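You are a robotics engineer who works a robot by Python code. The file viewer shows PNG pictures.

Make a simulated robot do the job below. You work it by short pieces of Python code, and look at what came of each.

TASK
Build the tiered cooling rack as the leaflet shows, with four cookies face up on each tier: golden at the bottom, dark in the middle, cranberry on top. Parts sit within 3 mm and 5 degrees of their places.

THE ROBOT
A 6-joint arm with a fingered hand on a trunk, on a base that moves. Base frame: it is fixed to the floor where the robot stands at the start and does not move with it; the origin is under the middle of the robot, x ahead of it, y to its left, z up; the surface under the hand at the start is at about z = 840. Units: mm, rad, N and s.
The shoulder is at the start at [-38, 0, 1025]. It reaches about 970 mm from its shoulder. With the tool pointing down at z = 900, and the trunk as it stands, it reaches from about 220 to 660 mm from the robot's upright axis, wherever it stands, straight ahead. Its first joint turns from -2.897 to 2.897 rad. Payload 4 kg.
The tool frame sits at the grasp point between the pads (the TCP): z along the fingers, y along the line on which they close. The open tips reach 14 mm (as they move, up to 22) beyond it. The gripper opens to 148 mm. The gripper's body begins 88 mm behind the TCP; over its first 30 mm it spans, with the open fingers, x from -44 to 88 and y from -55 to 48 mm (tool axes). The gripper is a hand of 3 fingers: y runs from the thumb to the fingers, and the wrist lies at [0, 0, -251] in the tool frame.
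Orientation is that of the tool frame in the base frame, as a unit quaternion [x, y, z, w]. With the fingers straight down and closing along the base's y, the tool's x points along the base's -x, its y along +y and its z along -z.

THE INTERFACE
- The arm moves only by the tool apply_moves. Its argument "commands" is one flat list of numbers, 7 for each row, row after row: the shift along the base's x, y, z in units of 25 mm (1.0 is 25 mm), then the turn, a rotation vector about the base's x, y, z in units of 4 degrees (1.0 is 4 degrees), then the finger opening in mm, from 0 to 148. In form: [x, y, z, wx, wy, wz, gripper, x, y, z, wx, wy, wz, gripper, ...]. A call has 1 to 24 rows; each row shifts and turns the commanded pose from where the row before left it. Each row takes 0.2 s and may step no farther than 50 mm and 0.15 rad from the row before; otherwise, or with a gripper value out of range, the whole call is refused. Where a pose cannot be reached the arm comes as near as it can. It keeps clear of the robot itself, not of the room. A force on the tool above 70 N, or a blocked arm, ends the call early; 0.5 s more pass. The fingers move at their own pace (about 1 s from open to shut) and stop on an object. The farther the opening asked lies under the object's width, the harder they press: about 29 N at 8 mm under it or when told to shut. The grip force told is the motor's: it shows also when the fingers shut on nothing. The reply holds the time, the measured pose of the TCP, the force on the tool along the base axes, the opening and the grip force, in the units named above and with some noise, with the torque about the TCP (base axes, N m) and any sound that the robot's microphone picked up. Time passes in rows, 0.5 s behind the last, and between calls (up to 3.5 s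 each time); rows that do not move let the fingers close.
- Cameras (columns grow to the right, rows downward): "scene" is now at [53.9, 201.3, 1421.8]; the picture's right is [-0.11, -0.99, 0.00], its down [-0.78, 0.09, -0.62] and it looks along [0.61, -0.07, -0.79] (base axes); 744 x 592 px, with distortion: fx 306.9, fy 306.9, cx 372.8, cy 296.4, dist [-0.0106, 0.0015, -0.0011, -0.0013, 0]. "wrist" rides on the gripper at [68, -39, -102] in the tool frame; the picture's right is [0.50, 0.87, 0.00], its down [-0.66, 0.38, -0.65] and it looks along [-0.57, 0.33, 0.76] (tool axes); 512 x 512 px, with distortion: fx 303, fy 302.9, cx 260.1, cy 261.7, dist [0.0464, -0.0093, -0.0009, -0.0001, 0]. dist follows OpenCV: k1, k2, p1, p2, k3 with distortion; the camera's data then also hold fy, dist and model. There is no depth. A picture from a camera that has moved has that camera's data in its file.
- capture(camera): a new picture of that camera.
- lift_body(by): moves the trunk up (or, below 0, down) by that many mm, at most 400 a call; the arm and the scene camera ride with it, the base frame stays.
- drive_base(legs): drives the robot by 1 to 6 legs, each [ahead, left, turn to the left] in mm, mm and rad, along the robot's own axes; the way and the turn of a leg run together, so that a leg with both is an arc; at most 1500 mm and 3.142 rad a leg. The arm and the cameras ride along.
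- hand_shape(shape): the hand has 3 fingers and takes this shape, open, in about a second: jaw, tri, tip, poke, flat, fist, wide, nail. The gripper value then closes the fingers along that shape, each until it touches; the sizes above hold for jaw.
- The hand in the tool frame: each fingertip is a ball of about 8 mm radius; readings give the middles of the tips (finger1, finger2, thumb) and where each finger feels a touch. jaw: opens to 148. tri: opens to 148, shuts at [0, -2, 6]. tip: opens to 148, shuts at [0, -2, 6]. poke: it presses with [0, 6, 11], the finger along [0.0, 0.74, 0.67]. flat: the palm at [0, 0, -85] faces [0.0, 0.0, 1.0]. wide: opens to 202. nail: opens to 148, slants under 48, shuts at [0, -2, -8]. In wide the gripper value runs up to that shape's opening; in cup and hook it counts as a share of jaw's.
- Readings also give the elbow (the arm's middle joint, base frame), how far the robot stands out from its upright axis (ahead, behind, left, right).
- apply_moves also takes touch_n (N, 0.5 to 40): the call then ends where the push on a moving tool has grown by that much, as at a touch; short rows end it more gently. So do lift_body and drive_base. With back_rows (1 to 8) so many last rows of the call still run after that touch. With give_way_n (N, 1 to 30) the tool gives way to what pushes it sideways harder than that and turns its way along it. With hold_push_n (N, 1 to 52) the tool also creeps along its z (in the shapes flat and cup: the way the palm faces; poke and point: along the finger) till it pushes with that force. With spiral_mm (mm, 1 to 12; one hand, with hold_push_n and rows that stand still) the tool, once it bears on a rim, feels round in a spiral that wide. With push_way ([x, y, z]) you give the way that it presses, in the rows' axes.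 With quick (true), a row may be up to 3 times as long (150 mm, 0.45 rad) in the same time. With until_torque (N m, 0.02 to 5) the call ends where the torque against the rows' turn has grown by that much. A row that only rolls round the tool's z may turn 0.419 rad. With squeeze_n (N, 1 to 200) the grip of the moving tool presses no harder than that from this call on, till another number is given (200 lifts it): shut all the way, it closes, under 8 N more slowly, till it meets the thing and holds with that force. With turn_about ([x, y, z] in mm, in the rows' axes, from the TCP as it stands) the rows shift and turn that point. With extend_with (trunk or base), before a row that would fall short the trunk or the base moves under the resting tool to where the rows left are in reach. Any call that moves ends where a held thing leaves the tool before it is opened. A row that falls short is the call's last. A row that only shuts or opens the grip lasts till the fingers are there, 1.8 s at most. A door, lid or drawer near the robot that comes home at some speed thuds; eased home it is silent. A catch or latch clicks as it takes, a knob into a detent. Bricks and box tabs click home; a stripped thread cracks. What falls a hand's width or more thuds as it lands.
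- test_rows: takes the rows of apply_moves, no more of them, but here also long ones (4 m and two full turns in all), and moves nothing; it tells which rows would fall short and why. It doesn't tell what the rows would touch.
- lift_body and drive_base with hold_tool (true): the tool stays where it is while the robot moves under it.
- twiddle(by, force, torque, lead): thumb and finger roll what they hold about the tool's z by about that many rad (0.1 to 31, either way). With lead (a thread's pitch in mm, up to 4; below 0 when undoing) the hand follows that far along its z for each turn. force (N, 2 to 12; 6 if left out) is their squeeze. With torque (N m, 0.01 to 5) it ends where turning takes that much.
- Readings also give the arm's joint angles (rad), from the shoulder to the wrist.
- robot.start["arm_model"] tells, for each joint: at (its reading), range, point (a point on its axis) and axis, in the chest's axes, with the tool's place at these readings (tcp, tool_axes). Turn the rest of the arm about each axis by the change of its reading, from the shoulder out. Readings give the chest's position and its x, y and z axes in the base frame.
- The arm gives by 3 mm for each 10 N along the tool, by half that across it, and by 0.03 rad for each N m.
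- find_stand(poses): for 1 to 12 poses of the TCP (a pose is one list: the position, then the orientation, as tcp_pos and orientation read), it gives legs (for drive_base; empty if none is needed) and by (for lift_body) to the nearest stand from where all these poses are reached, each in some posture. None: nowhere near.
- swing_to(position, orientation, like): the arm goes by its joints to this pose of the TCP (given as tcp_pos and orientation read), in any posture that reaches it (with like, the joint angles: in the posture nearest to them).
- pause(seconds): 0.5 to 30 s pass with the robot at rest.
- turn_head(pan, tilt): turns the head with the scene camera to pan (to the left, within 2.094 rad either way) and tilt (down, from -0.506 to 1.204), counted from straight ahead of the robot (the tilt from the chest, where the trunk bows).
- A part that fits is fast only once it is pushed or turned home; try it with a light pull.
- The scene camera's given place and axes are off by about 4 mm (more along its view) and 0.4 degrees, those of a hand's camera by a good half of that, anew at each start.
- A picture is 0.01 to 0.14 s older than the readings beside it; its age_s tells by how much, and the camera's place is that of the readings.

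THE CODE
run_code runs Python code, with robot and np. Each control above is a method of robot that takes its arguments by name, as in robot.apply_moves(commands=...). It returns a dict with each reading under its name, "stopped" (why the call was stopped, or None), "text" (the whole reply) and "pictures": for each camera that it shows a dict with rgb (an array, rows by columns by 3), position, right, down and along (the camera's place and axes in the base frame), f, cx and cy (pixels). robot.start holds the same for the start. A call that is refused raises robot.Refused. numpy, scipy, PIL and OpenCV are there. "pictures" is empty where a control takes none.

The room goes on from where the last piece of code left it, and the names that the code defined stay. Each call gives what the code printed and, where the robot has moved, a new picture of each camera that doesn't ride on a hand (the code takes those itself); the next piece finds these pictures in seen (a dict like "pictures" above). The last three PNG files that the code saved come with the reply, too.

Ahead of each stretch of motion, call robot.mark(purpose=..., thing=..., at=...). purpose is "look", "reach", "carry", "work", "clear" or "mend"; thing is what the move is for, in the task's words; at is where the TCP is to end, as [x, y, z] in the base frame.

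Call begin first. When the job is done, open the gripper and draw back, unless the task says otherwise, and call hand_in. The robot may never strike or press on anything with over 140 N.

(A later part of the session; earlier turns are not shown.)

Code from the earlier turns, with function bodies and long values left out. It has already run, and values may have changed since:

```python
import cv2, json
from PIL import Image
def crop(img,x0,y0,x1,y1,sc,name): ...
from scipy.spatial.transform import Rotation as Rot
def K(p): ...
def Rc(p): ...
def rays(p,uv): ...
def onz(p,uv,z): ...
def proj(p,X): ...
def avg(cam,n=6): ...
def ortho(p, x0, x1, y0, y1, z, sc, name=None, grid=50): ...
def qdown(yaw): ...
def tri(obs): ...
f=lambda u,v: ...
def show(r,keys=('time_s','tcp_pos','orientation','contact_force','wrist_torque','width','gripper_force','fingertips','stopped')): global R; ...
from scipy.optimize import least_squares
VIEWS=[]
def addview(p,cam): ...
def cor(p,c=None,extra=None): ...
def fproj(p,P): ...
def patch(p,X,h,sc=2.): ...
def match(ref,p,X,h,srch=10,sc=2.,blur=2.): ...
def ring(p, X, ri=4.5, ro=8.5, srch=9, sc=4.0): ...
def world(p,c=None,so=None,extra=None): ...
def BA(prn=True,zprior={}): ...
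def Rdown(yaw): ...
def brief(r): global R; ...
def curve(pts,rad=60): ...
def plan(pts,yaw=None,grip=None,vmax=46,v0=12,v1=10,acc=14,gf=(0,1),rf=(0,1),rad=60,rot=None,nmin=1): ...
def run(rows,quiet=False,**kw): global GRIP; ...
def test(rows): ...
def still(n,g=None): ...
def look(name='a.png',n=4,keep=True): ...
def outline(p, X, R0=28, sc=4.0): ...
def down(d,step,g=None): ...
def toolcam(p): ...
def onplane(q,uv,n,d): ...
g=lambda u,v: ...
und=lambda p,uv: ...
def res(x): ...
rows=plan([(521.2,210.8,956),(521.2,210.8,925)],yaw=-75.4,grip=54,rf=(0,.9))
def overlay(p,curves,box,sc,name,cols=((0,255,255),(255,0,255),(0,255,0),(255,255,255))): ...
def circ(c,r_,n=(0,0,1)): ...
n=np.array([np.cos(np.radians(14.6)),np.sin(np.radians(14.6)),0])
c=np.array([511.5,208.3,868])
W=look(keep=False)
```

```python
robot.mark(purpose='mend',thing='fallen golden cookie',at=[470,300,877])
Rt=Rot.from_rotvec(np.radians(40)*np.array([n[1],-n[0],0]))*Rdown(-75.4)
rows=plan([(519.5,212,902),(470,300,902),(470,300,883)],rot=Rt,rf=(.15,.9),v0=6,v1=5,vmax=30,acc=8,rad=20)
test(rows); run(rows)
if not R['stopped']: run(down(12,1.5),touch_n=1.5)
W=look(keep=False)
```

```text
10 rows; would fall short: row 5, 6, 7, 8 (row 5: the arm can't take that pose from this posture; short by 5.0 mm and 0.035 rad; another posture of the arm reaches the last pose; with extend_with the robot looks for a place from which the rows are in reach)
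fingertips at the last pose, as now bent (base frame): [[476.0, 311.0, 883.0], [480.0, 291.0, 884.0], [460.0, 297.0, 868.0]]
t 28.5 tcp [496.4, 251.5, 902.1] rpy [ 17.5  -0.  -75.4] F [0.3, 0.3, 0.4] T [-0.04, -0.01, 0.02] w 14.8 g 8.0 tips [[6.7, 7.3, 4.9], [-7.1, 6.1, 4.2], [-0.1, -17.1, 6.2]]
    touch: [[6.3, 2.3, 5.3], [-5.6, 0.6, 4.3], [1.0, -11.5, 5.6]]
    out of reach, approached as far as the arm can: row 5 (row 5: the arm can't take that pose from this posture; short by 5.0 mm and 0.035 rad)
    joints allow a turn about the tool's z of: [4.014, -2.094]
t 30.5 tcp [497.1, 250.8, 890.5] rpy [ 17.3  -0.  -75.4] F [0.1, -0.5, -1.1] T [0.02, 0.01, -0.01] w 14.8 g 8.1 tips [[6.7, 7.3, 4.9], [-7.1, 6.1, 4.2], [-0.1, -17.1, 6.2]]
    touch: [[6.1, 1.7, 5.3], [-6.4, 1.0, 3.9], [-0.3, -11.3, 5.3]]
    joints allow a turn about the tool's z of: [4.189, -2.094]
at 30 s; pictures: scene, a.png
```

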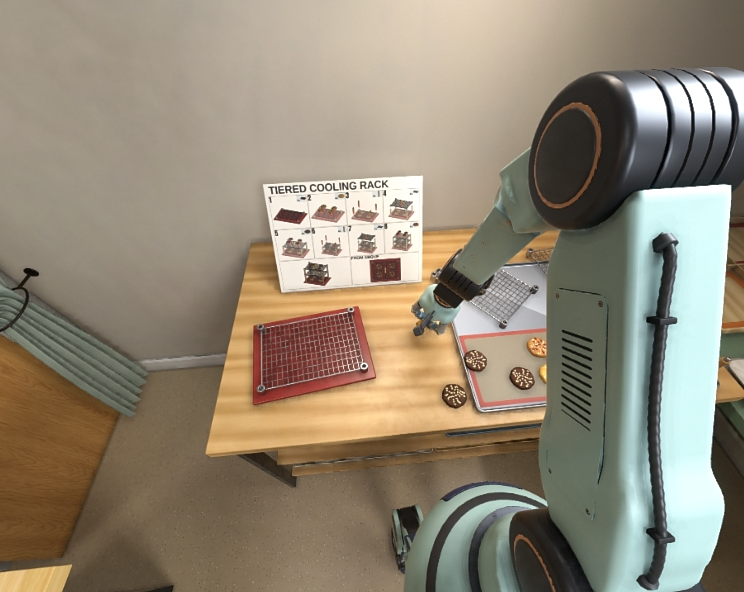

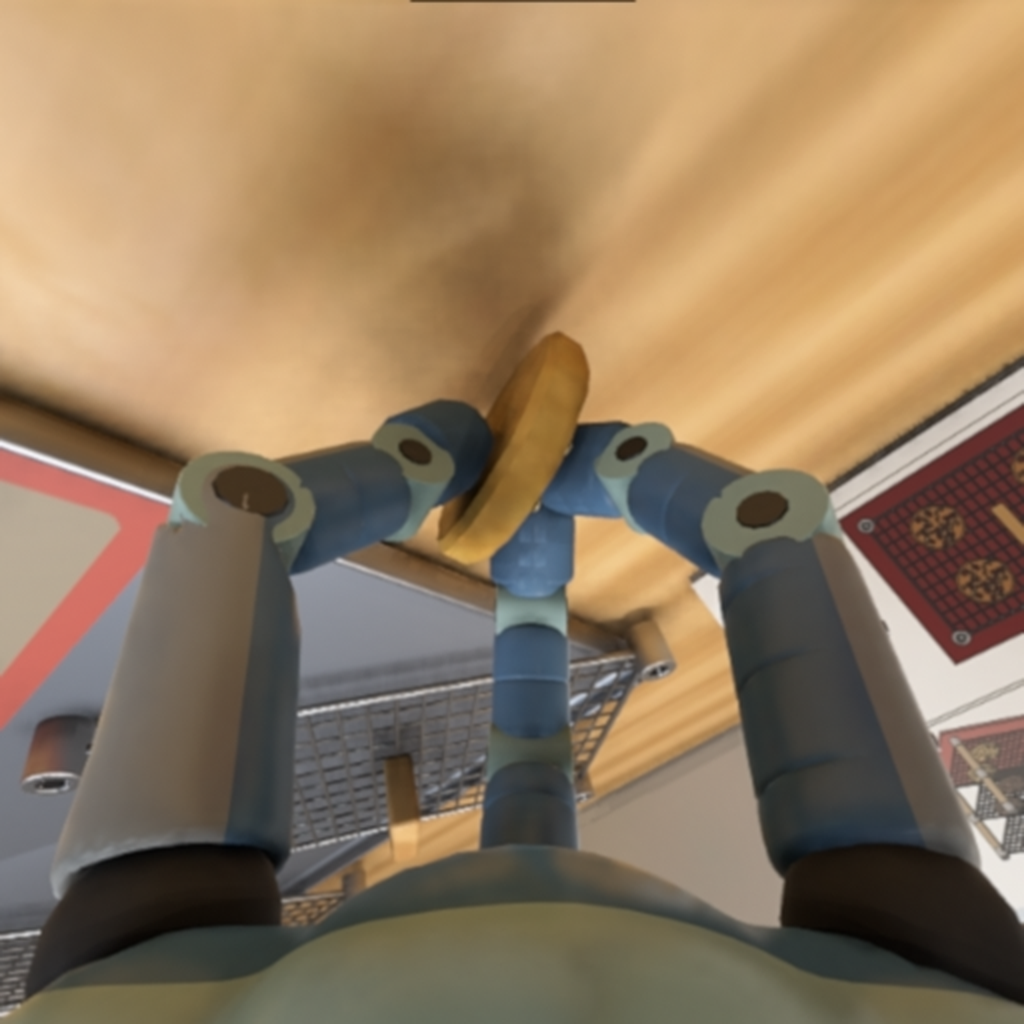

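```python
print(R['joint angles'] if 'joint angles' in R else [l for l in R['text'].split('\n') if 'joint ang' in l])
def ok(rows):
    rows=np.array(rows,float).reshape(-1,7)
    t=robot.test_rows(commands=[round(float(x),5) for x in rows[:24].ravel()])['text']
    good=t.startswith('every row is in reach')
    if not good: print(t.split('\n')[0])
    return good
for x,th in ((550,30),(550,35),(570,35),(570,40)):
    Rt=Rot.from_rotvec(np.radians(th)*np.array([n[1],-n[0],0]))*Rdown(-75.4)
    rows=plan([(x,290,890),(x,290,883)],rot=Rt,rf=(.1,.95),v0=6,v1=5,vmax=25,acc=8,rad=10)
    print(x,th,ok(rows))
```

```text
[0.017, 0.541, 0.0, 2.133, 0.777, 0.119, -1.031]
550 30 True
would fall short: row 3 (row 3: the arm can't take that pose from this posture; short by 16.0 mm and 0.087 rad; another posture of the arm reaches the last pose; with extend_with the robot looks for a place from which the rows are in reach)
550 35 False
570 35 True
would fall short: row 3, 4 (row 3: the arm can't take that pose from this posture; short by 15.0 mm and 0.087 rad; another posture of the arm reaches the last pose; with extend_with the robot looks for a place from which the rows are in reach)
570 40 False
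at 30 s; pictures: scene
```

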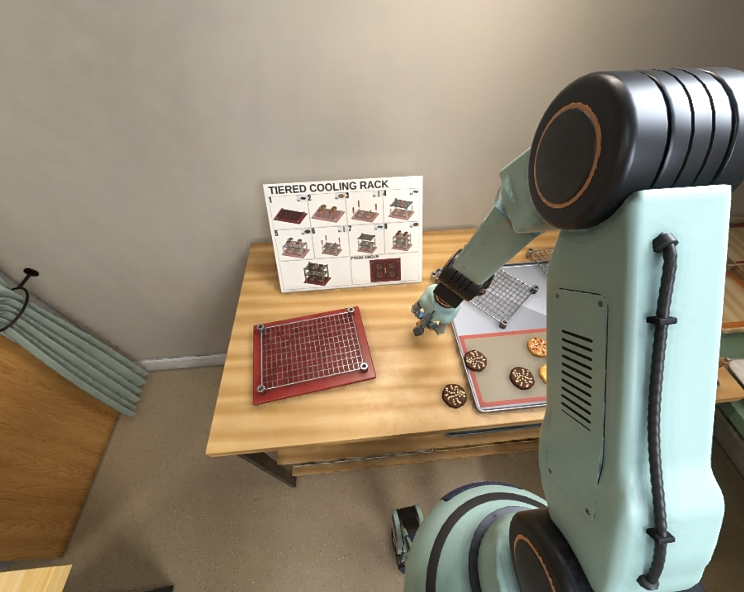

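```python
robot.mark(purpose='mend',thing='fallen golden cookie',at=[570,295,879])
Rt=Rot.from_rotvec(np.radians(32)*np.array([n[1],-n[0],0]))*Rdown(-75.4)
rows=plan([(570,295,890),(570,295,884)],rot=Rt,rf=(.2,.95),v0=6,v1=5,vmax=25,acc=8,rad=10)
if ok(rows):
    run(rows); run(down(10,1.5),touch_n=1.5)
W=look(keep=False)
```

```text
t 32.4 tcp [568.2, 294.2, 885.0] rpy [ 31.8  -0.1 -75.4] F [1.9, -0.1, 0.4] T [0.02, 0.0, -0.01] w 14.8 g 8.0 tips [[6.7, 7.3, 4.9], [-7.1, 6.1, 4.2], [-0.1, -17.1, 6.2]]
    touch: [[6.2, 2.2, 4.0], [-6.3, 2.3, 3.2], [0.3, -10.8, 5.0]]
    joints allow a turn about the tool's z of: [5.934, -0.175]
t 34.0 tcp [570.3, 294.9, 878.4] rpy [ 31.8  -0.1 -75.4] F [-0.4, 0.0, 0.6] T [0.0, 0.01, 0.03] w 15.3 g 8.2 tips [[6.7, 7.3, 4.9], [-6.8, 7.0, 3.1], [-0.1, -17.1, 6.2]]
    touch: [[6.2, 2.1, 5.5], [-5.2, 2.3, 4.3], [-0.2, -11.0, 6.1]]
    joints allow a turn about the tool's z of: [5.934, -0.175]
    stopped in row 6: the force on the tool changed by as much as was asked; the commanded pose now lies on the row's line, as far along as the tool got
at 34 s; pictures: scene, a.png
```

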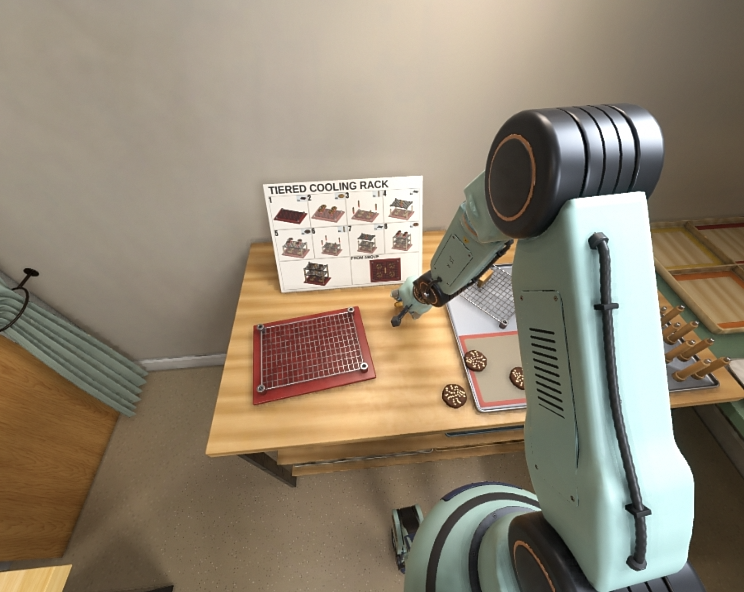

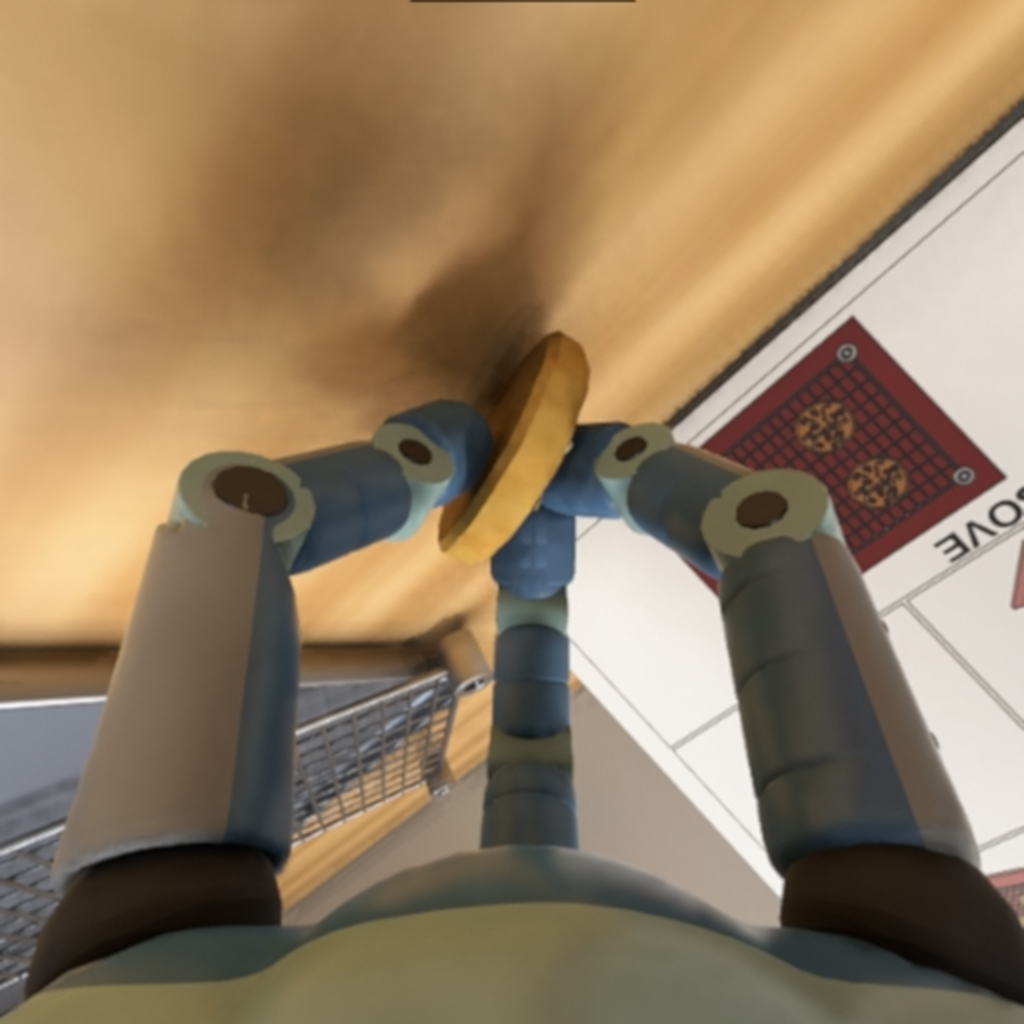

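```python
robot.mark(purpose='mend',thing='fallen golden cookie',at=[560,292,920])
p0=np.array(R['tcp_pos']); ax=np.array([-n[0]*.53,-n[1]*.53,.85])
GRIP=16
r1=still(1,44)
GRIP=44
r2=plan([p0+40*ax,(560,292,925)],yaw=-60,grip=68,rf=(.35,1),gf=(.2,.8),v0=6,v1=4,vmax=14,acc=5,rad=15)
rows=np.vstack([r1,r2])
if ok(rows): run(rows)
W=look(); print(R['text'])
```

```text
would fall short: row 6, 7, 8 (row 6: the arm can't take that pose from this posture; short by 7.0 mm and 0.122 rad; another posture of the arm reaches the last pose; with extend_with the robot looks for a place from which the rows are in reach)
time_s: 34.0
tcp_pos: [570.3, 294.9, 878.4]
orientation: [0.588, 0.761, 0.216, 0.168]
contact_force: [-0.4, 0.0, 0.6]
wrist_torque: [0.0, 0.01, 0.03]
width: 15.3
gripper_force: 8.2
shape: jaw
fingertips: [[6.7, 7.3, 4.9], [-6.8, 7.0, 3.1], [-0.1, -17.1, 6.2]]
touch: [[6.2, 2.1, 5.5], [-5.2, 2.3, 4.3], [-0.2, -11.0, 6.1]]
joint angles: [-0.051, 0.658, 0.0, 2.059, 2.69, 0.234, -2.876]
elbow: [290.1, 254.9, 1406.9]
joints allow a turn about the tool's z of: [5.934, -0.175]
trunk travel left (down, up): [-305.0, 12.0]
robot x, y, heading: [25.1, 238.8, -0.003]
stands out: [574.0, 260.0, 343.0, 260.0]
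chest position: [-19.5, 239.1, 1161.5]
chest axes: [[0.9959, 0.0008, -0.0907], [-0.0008, 1.0, 0.0], [0.0907, 0.0001, 0.9959]]
head pan, tilt: [-0.115, 0.904]
stops so far: 1
stopped in row 6: the force on the tool changed by as much as was asked; the commanded pose now lies on the row's line, as far along as the tool got
at 34 s; pictures: scene, a.png
```

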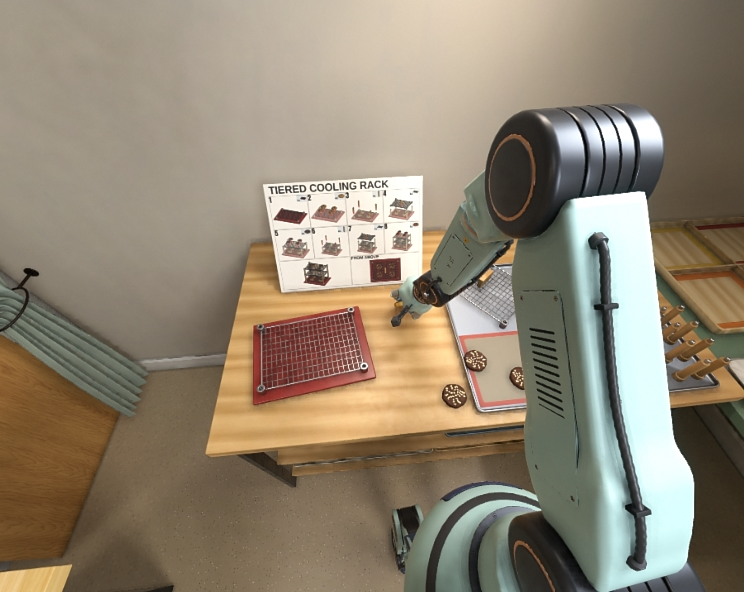

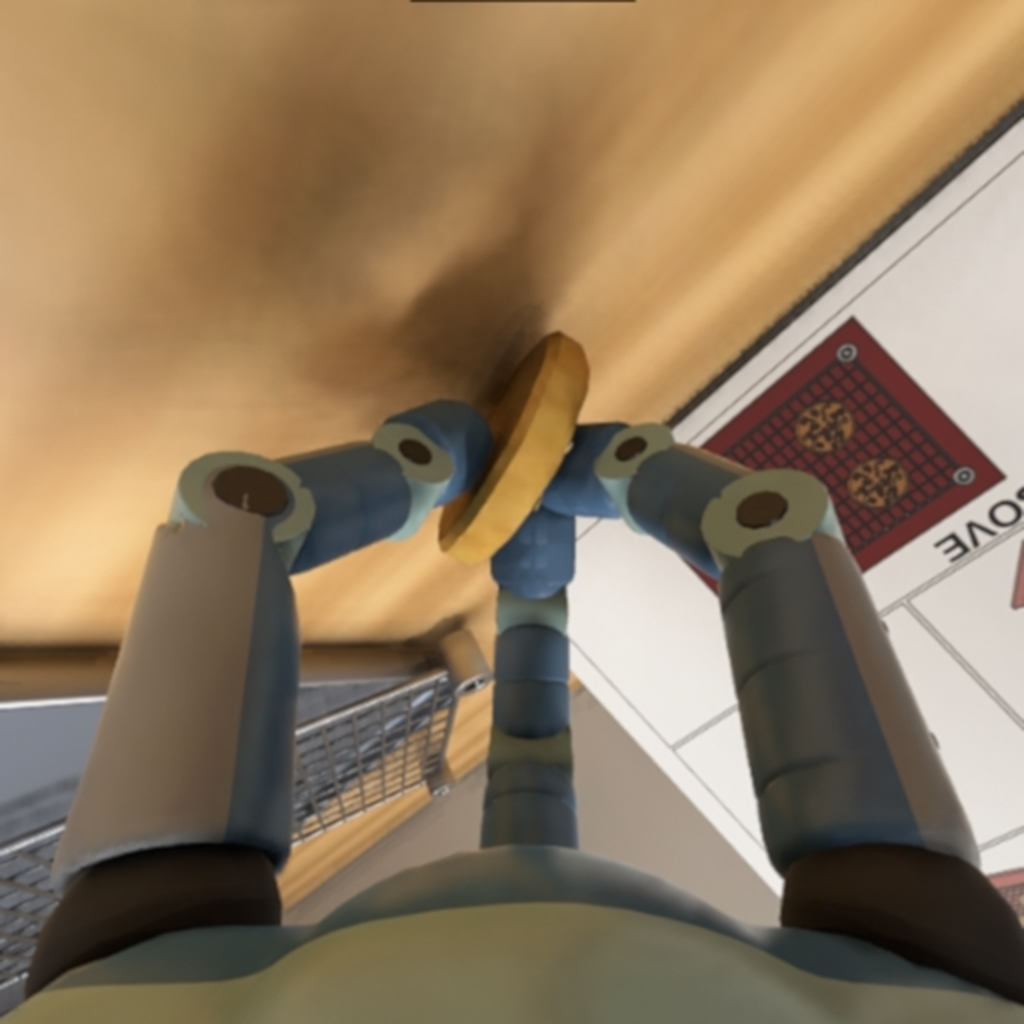

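```python
VIEWS.pop()
AM=robot.start['arm_model']; Q0=np.array(AM['at']); JP=np.array(AM['point']); JA=np.array(AM['axis']); JR=np.array(AM['range'])
def rd(r,name): return np.array(json.loads([l for l in r['text'].split('\n') if l.startswith(name)][0].split(': ')[1]))
def fk(q,r=None,shift=(0,0,0)):
    r=R if r is None else r
    p=np.array(AM['tcp']); M=np.array(AM['tool_axes']).T
    for j in (6,5,4,3,1,0):
        Rj=Rot.from_rotvec(JA[j]*(q[j]-Q0[j])).as_matrix(); p=Rj@(p-JP[j])+JP[j]; M=Rj@M
    C=rd(r,'chest axes').T
    return C@p+rd(r,'chest position')+shift,Rot.from_matrix(C@M)
def ik(p,rot,q=None,shift=(0,0,0)):
    q=rd(R,'joint angles').copy() if q is None else np.array(q,float); ix=[0,1,3,4,5,6]
    def res(x):
        qq=q.copy(); qq[ix]=x; P,M=fk(qq,shift=shift); return np.r_[P-p,200*(M*rot.inv()).as_rotvec()]
    s=least_squares(res,q[ix]); q[ix]=s.x; return q,np.linalg.norm(s.fun)
q=rd(R,'joint angles'); print(fk(q)[0],R['tcp_pos'])
p0=np.array(R['tcp_pos']); Rn=Rot.from_quat(R['orientation'])
qa,_=ik(p0+40*ax,Rn); qb,e=ik([560,292,930],Rdown(-23.65),q=[0,.7,0,1.6,0,.7,-1]); print(qa,qb,e)
off=p0-fk(q)[0]
path=[(p0+40*ax*t,Rn) for t in (.15,.4,.7,1)]
for t in (lambda u:u*u*(3-2*u))(np.linspace(0,1,15)[1:]):
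    P,M=fk(qa+(qb-qa)*t); path.append((P+off,M))
print(np.array([p for p,_ in path]).round(0).T)
def poserows(path,g):
    P=np.array([R['tcp_pos']]+[p for p,_ in path]); Ms=[Rot.from_quat(R['orientation'])]+[m for _,m in path]
    return np.c_[np.diff(P,axis=0)/25,[np.degrees((b*a.inv()).as_rotvec())/4 for a,b in zip(Ms,Ms[1:])],g*np.ones(len(path))]
rows=np.vstack([still(1,44),poserows(path,np.r_[44,46,50,np.linspace(54,68,15)])]); print(np.linalg.norm(rows[:,3:6],axis=1)*4/57.3,ok(rows))
for nm,p in dict(d4=(304,222,858),d1=(327,51,860),d3=(386,149,860),g4=(325,-23,860),c3=(323,-98,860)).items(): print(nm,ik(p,Rdown(-30),q=[0,.7,0,1.9,0,.4,-1]))
```

```text
[569.44 294.89 879.97] [570.3, 294.9, 878.4]
[-0.04  0.55  0.    2.14  2.61  0.21 -2.81] [-0.1   0.67  0.    1.62 -0.01  0.76 -1.05] 2.6408910817657183e-13
[[567. 562. 556. 550. 554. 564. 576. 586. 591. 589. 580. 569. 558. 553. 552. 555. 559. 561.]
 [294. 293. 291. 290. 293. 303. 319. 340. 362. 382. 394. 394. 383. 362. 337. 314. 298. 292.]
 [884. 892. 902. 912. 913. 918. 925. 934. 940. 944. 943. 938. 932. 927. 925. 926. 927. 928.]]
[0.   0.   0.   0.   0.   0.02 0.05 0.08 0.1  0.12 0.13 0.14 0.14 0.14 0.14 0.13 0.11 0.07 0.03] True
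d4 (array([ 0.06,  0.49,  0.  ,  2.51,  0.09,  0.06, -1.2 ]), np.float64(7.160074165753073e-13))
d1 (array([ 0.53,  0.55,  0.  ,  2.28,  0.2 ,  0.24, -1.77]), np.float64(1.1485573929238996e-13))
d3 (array([ 0.23,  0.56,  0.  ,  2.22,  0.08,  0.27, -1.36]), np.float64(1.8104421213203697e-13))
g4 (array([ 0.69,  0.61,  0.  ,  2.14,  0.18,  0.33, -1.91]), np.float64(7.405833701317388e-14))
c3 (array([ 0.82,  0.68,  0.  ,  1.97,  0.16,  0.43, -2.01]), np.float64(1.591587098654046e-13))
at 34 s; pictures: scene
```

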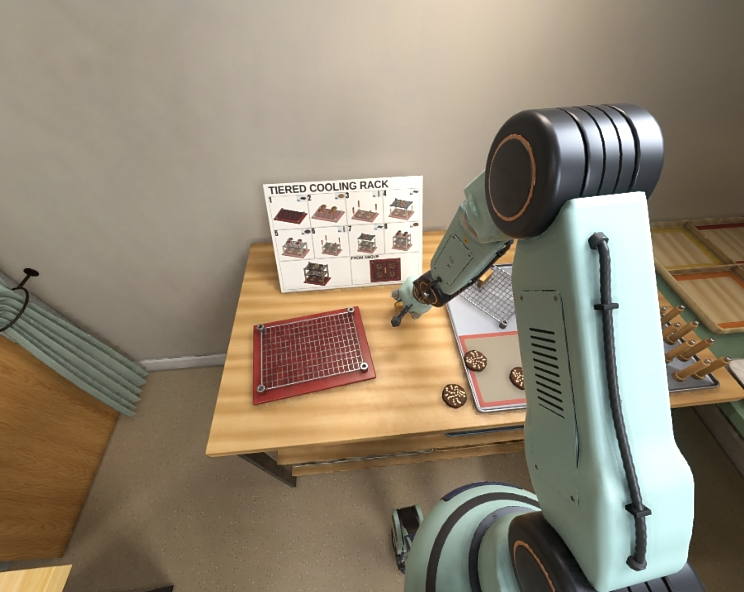

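```python
path=[(p0+40*ax*t,Rn) for t in (.15,.4,.7,1)]; qq=qa.copy(); N=10
for t in np.linspace(0,1,N+1)[1:]:
    u=min(1,t/.75); qq[4]=qa[4]+(qb[4]-qa[4])*u; qq[5]=qa[5]+(qb[5]-qa[5])*t**2.2; qq[6]=(qa[6]+qa[4])+((qb[6]+qb[4])-(qa[6]+qa[4]))*t-qq[4]
    Pt=(p0+40*ax)*(1-t)+np.array([560,292,925])*t
    def res(x):
        z=qq.copy(); z[[0,1,3]]=x; return fk(z)[0]+off-Pt
    qq[[0,1,3]]=least_squares(res,qq[[0,1,3]]).x; path.append((Pt,fk(qq)[1]))
rows=np.vstack([still(1,44),poserows(path,np.r_[44,46,50,np.linspace(54,68,N+1)])]); a=np.linalg.norm(rows[:,3:6],axis=1)*4/57.3; print(a)
robot.mark(purpose='mend',thing='fallen golden cookie',at=[560,292,925])
if a.max()<.149 and ok(rows):
    run(rows); W=look(); print(rd(R,'joint angles'))
```

```text
[0.   0.   0.   0.   0.   0.08 0.08 0.09 0.1  0.11 0.14 0.17 0.13 0.11 0.11]
at 34 s; pictures: none, as the robot has not moved
```

```python
def split(rows):
    out=[]
    for r_ in rows:
        k=int(np.ceil(max(np.linalg.norm(r_[3:6])*4/57.3/.147,np.linalg.norm(r_[:3])*25/49,1e-6))); out+=[np.r_[r_[:6]/k,r_[6]]]*k
    return np.array(out)
rows=split(rows)
robot.mark(purpose='mend',thing='fallen golden cookie',at=[560,292,925])
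if ok(rows):
    run(rows); W=look(); print(rd(R,'joint angles'))
```

```text
t 38.4 tcp [559.1, 293.1, 925.7] rpy [  0.2   0.4 -23.7] F [1.0, -0.5, 0.6] T [-0.01, 0.0, 0.03] w 67.6 g 0.0 tips [[35.9, 20.7, 5.8], [-35.7, 20.4, 6.2], [-0.9, -41.5, 5.5]]
    joints allow a turn about the tool's z of: [4.014, -1.92]
[-0.09  0.68  0.    1.62 -0.01  0.76 -1.06]
at 38 s; pictures: scene, a.png
```

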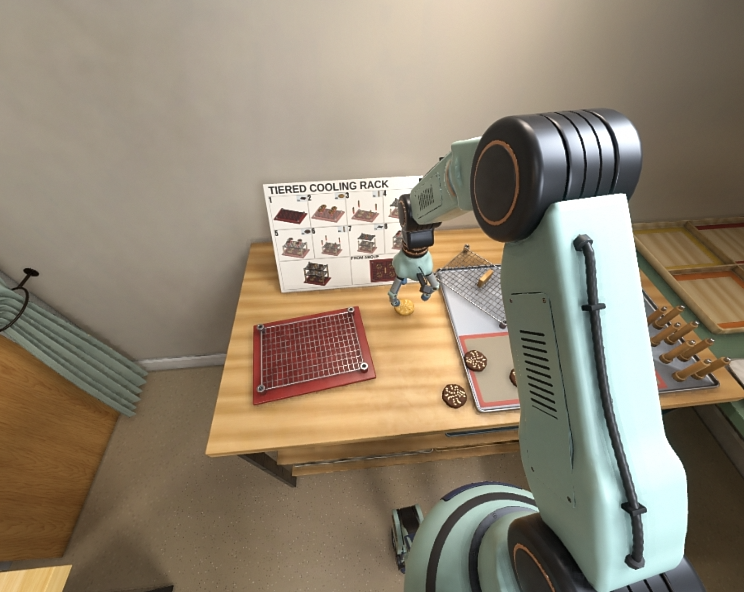

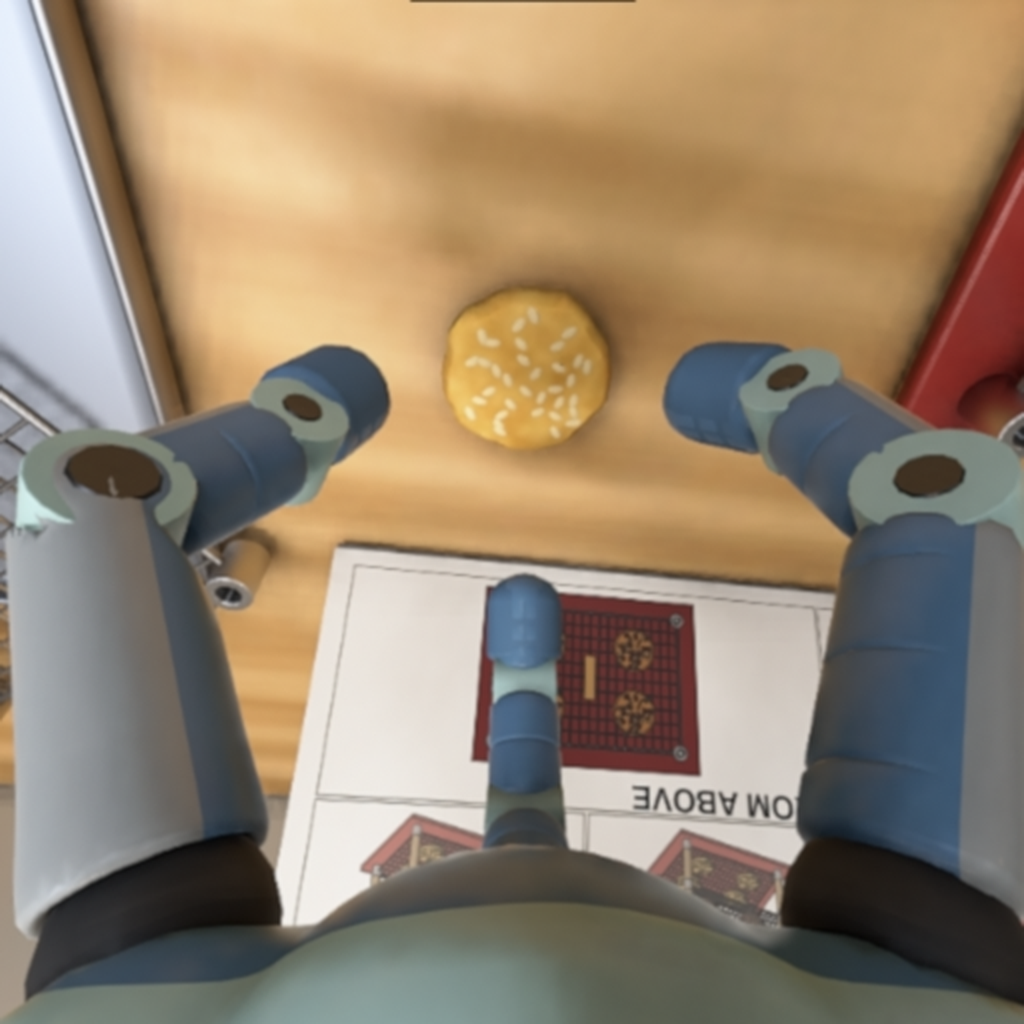

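```python
X,rad_,e=outline(world(W),[*onz(world(W),[[263,184]],845)[0]]); print(X,rad_,e)
robot.mark(purpose='mend',thing='fallen golden cookie',at=[X[0],X[1],853])
run(plan([(X[0],X[1],890),(X[0],X[1],858)],yaw=-23.65,v1=6))
run(down(10,1.5),touch_n=4)
Wa=look('a.png',keep=False)
run(still(3,40),squeeze_n=8,hold_push_n=6)
Wb=look('b.png',keep=False)
```

```text
[574.46 296.35 845.  ] 27.77342176958009 0.4736559761224264
t 39.6 tcp [575.1, 296.3, 855.8] rpy [ -0.2  -0.  -23.8] F [-0.7, 0.1, 0.6] T [0.0, 0.02, 0.02] w 67.6 g 0.0 tips [[35.9, 20.7, 5.8], [-35.7, 20.4, 6.2], [-0.9, -41.5, 5.5]]
    joints allow a turn about the tool's z of: [4.014, -1.92]
t 41.0 tcp [575.8, 295.5, 855.8] rpy [ -0.1  -0.  -23.8] F [0.4, -0.2, 2.0] T [0.07, 0.01, -0.03] w 67.7 g 0.1 tips [[37.0, 21.0, 5.9], [-35.7, 20.4, 6.2], [-0.9, -41.5, 5.5]]
    touch: [[37.3, 21.8, 15.6], -, -]
    joints allow a turn about the tool's z of: [4.014, -1.92]
    stopped in row 4: the force on the tool changed by as much as was asked; the commanded pose now lies on the row's line, as far along as the tool got
t 42.9 tcp [574.4, 295.9, 854.9] rpy [ -0.1   0.1 -23.7] F [0.5, 0.3, 4.7] T [0.12, 0.11, 0.0] w 53.6 g 8.2 tips [[30.1, 17.6, 4.6], [-26.8, 16.2, 5.2], [0.2, -34.4, 4.1]]
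    mean force: [-0.82, -0.06, 6.15]
    touch: [[26.6, 14.7, 9.0], [-23.1, 11.7, 4.5], [1.4, -28.4, 4.8]]
    joints allow a turn about the tool's z of: [4.014, -1.92]
at 43 s; pictures: scene, a.png, b.png
```

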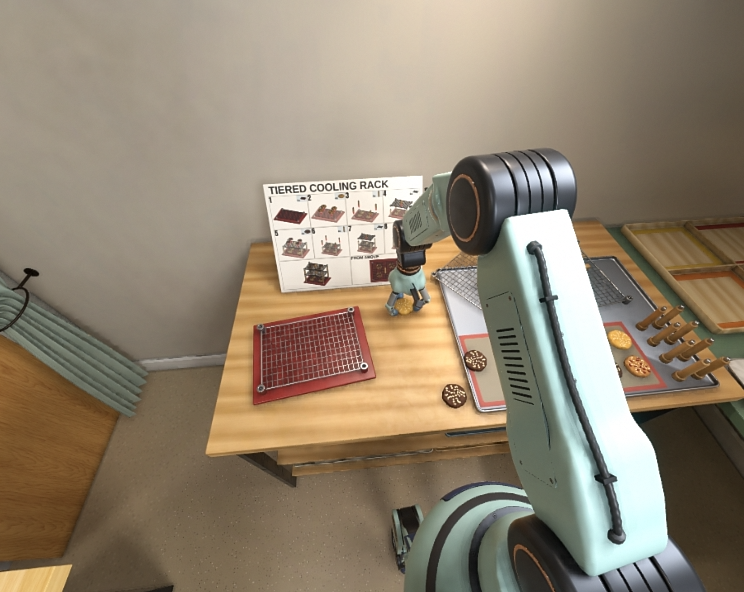

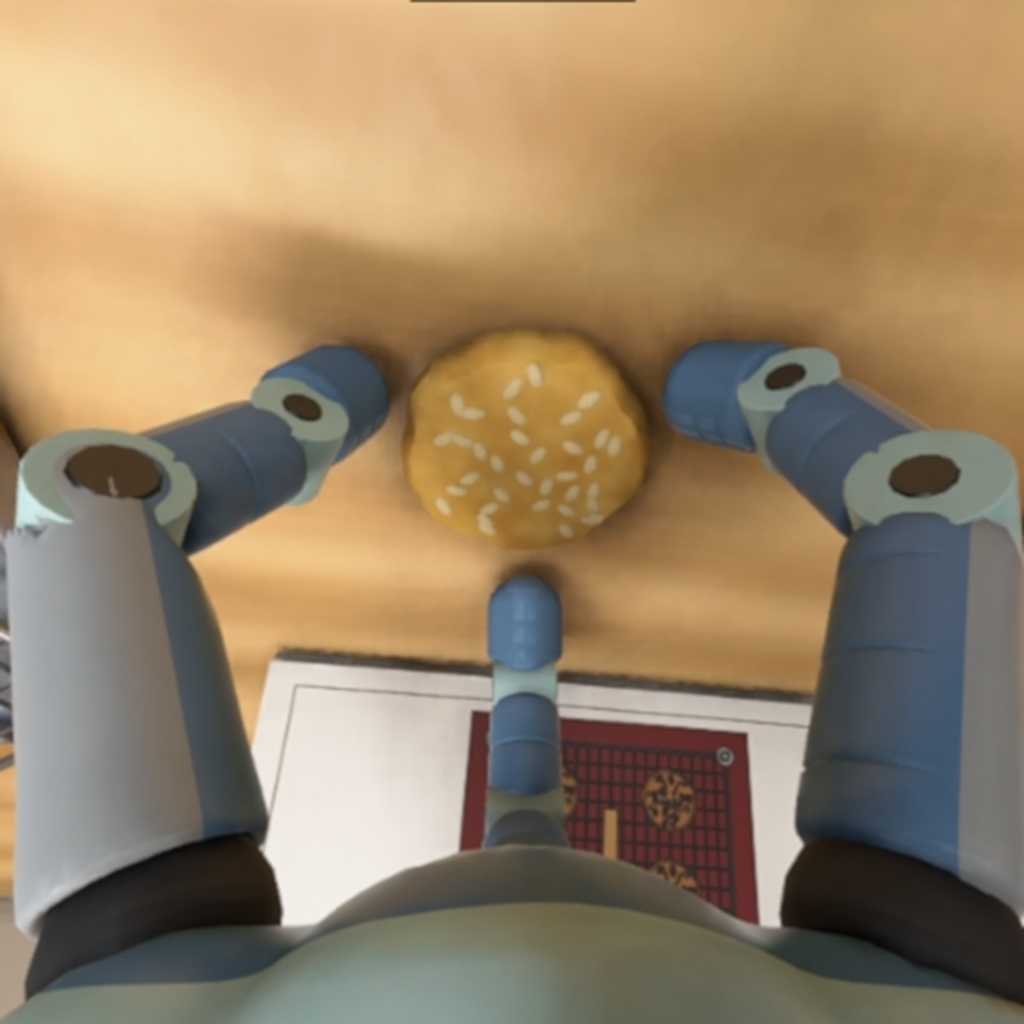

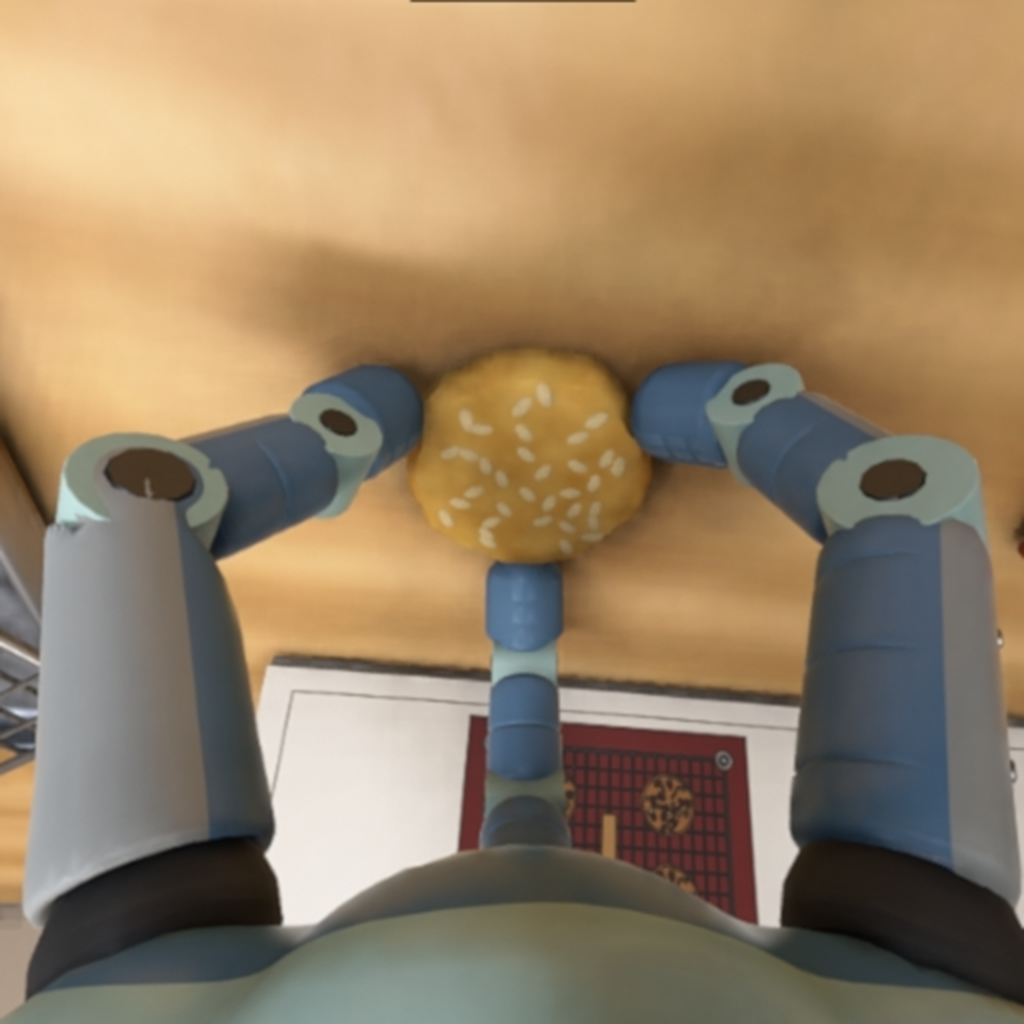

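```python
def shift(a,b,box):
    x0,y0,x1,y1=box
    A=a['rgb'][y0:y1,x0:x1].astype(np.float32)[...,2]; B=b['rgb'][y0:y1,x0:x1].astype(np.float32)[...,2]
    A=cv2.GaussianBlur(A,(0,0),1); B=cv2.GaussianBlur(B,(0,0),1)
    M=np.eye(2,3,dtype=np.float32)
    try: cc,M=cv2.findTransformECC(A,B,M,cv2.MOTION_AFFINE,(3,60,1e-5),None,1)
    except Exception as e: return None
    c=np.array([(x1-x0)/2,(y1-y0)/2,1]); return np.r_[M@c-c[:2],100*(M[0,0]-1),100*(M[1,1]-1)].round(2)
robot.mark(purpose='carry',thing='golden cookie',at=[513,503,876])
run(plan([np.array(R['tcp_pos'])+[0,0,8]],v0=3,v1=3,acc=1))
for i in range(8):
    c=robot.capture(camera='wrist'); print(c['taken'],shift(Wb,c['pictures']['wrist'],(222,190,310,272)))
```

```text
t 43.9 tcp [575.0, 297.4, 859.4] rpy [ -0.2  -0.  -23.8] F [0.2, 0.6, -0.4] T [-0.01, 0.0, -0.01] w 52.8 g 7.6 tips [[29.9, 17.8, 5.5], [-26.8, 16.2, 5.2], [0.2, -34.4, 4.1]]
    touch: [[25.7, 15.2, 5.1], [-22.2, 11.9, 5.1], [1.5, -28.5, 6.1]]
    joints allow a turn about the tool's z of: [4.014, -1.92]
 [-0.22 -0.98 -0.07  0.08]
 [-0.23 -0.98 -0.07  0.07]
 [-0.23 -0.98 -0.07  0.06]
 [-0.23 -0.98 -0.05  0.04]
 [-0.22 -0.98 -0.09  0.08]
 [-0.23 -0.98 -0.08  0.05]
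 [-0.23 -0.98 -0.07  0.06]
 [-0.23 -0.98 -0.09  0.06]
at 44 s; pictures: scene
```

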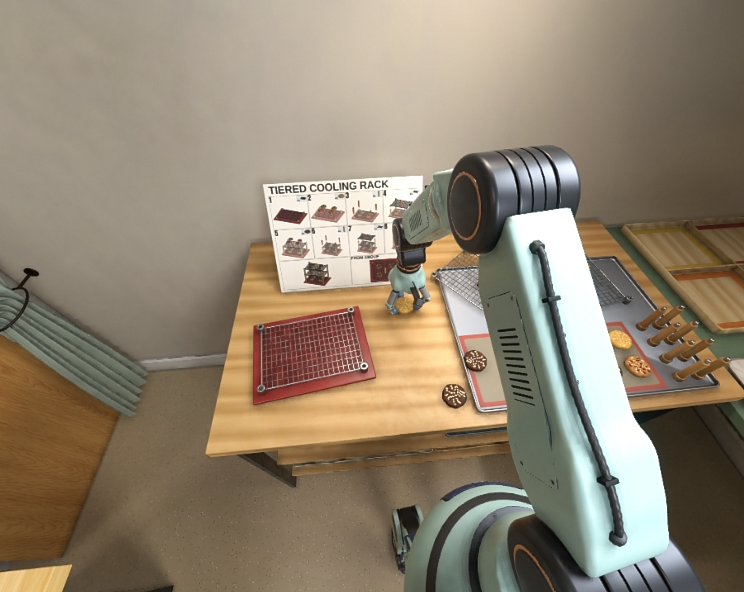

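```python
robot.mark(purpose='mend',thing='golden cookie',at=list(R['tcp_pos']))
brief(robot.pause(seconds=2))
c=robot.capture(camera='wrist'); print(shift(Wb,c['pictures']['wrist'],(222,190,310,272)))
crop(c['pictures']['wrist']['rgb'],140,150,400,340,5,'a.png')
```

```text
t 45.9 tcp [575.0, 297.4, 859.4] rpy [ -0.3  -0.2 -23.8] F [-0.9, 0.4, 0.1] T [-0.02, -0.01, 0.02] w 52.8 g 7.7 tips [[30.7, 16.6, 6.2], [-26.6, 15.6, 4.4], [-0.1, -34.3, 5.7]]
    mean force: [-0.09, 0.02, -0.26]
    touch: [[25.8, 13.8, 6.1], [-21.7, 11.4, 5.1], [1.7, -28.6, 6.5]]
[-0.82 -2.17  0.13  1.37]
at 46 s; pictures: scene, a.png
```

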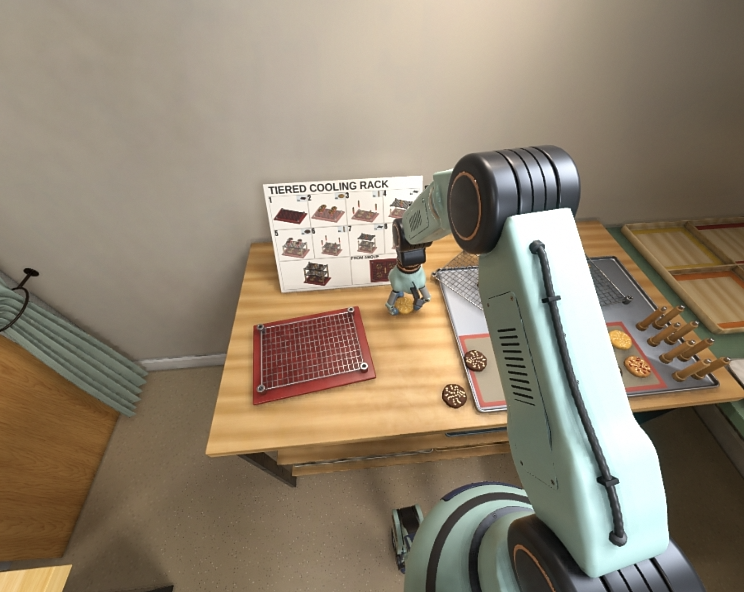

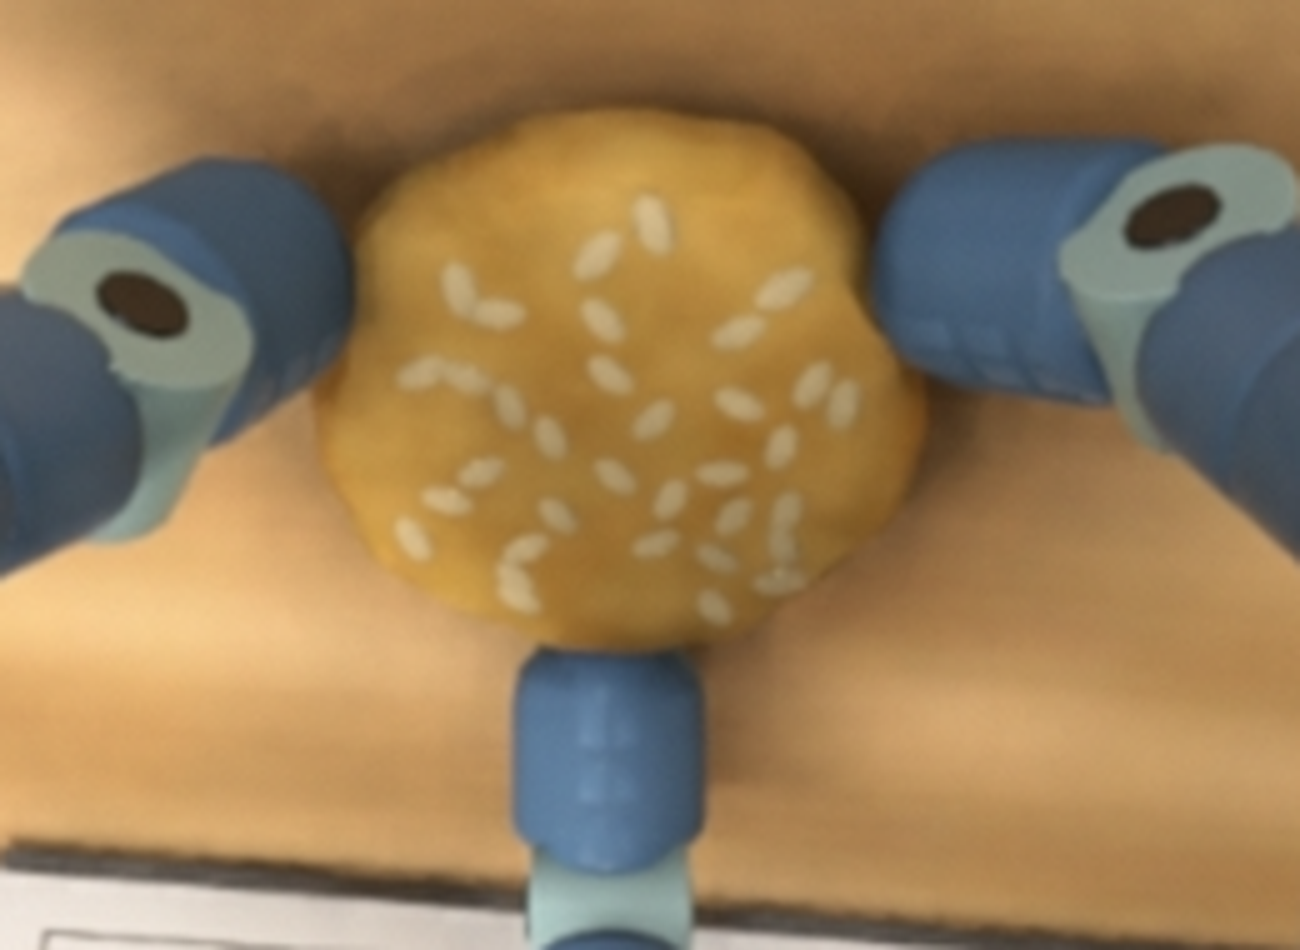

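```python
c2=robot.capture(camera='wrist')['pictures']['wrist']; c1=c['pictures']['wrist']
print(shift(Wb,c2,(222,190,310,272)))
for nm,b in dict(thumb=(150,190,205,235),f1=(322,183,395,225),f2=(243,283,283,335)).items(): print(nm,shift(Wb,c1,b),shift(Wb,c2,b))
ims=[np.array(Image.fromarray(p['rgb']).crop((150,160,390,330)).resize((840,595),Image.BICUBIC)) for p in (Wa,Wb,c1,c2)]
Image.fromarray(np.vstack([np.hstack(ims[:2]),np.hstack(ims[2:])])).save('a.png')
```

```text
[-0.82 -2.17  0.15  1.36]
thumb [-0.69 -0.6  -1.28  0.25] [-0.65 -0.57 -1.05 -0.26]
f1 [-1.13 -2.83  0.79  1.14] [-1.   -2.81 -0.66  2.09]
f2 [-0.18 -2.11  1.32  1.53] [ 0.03 -2.15  2.17  1.51]
at 46 s; pictures: a.png
```

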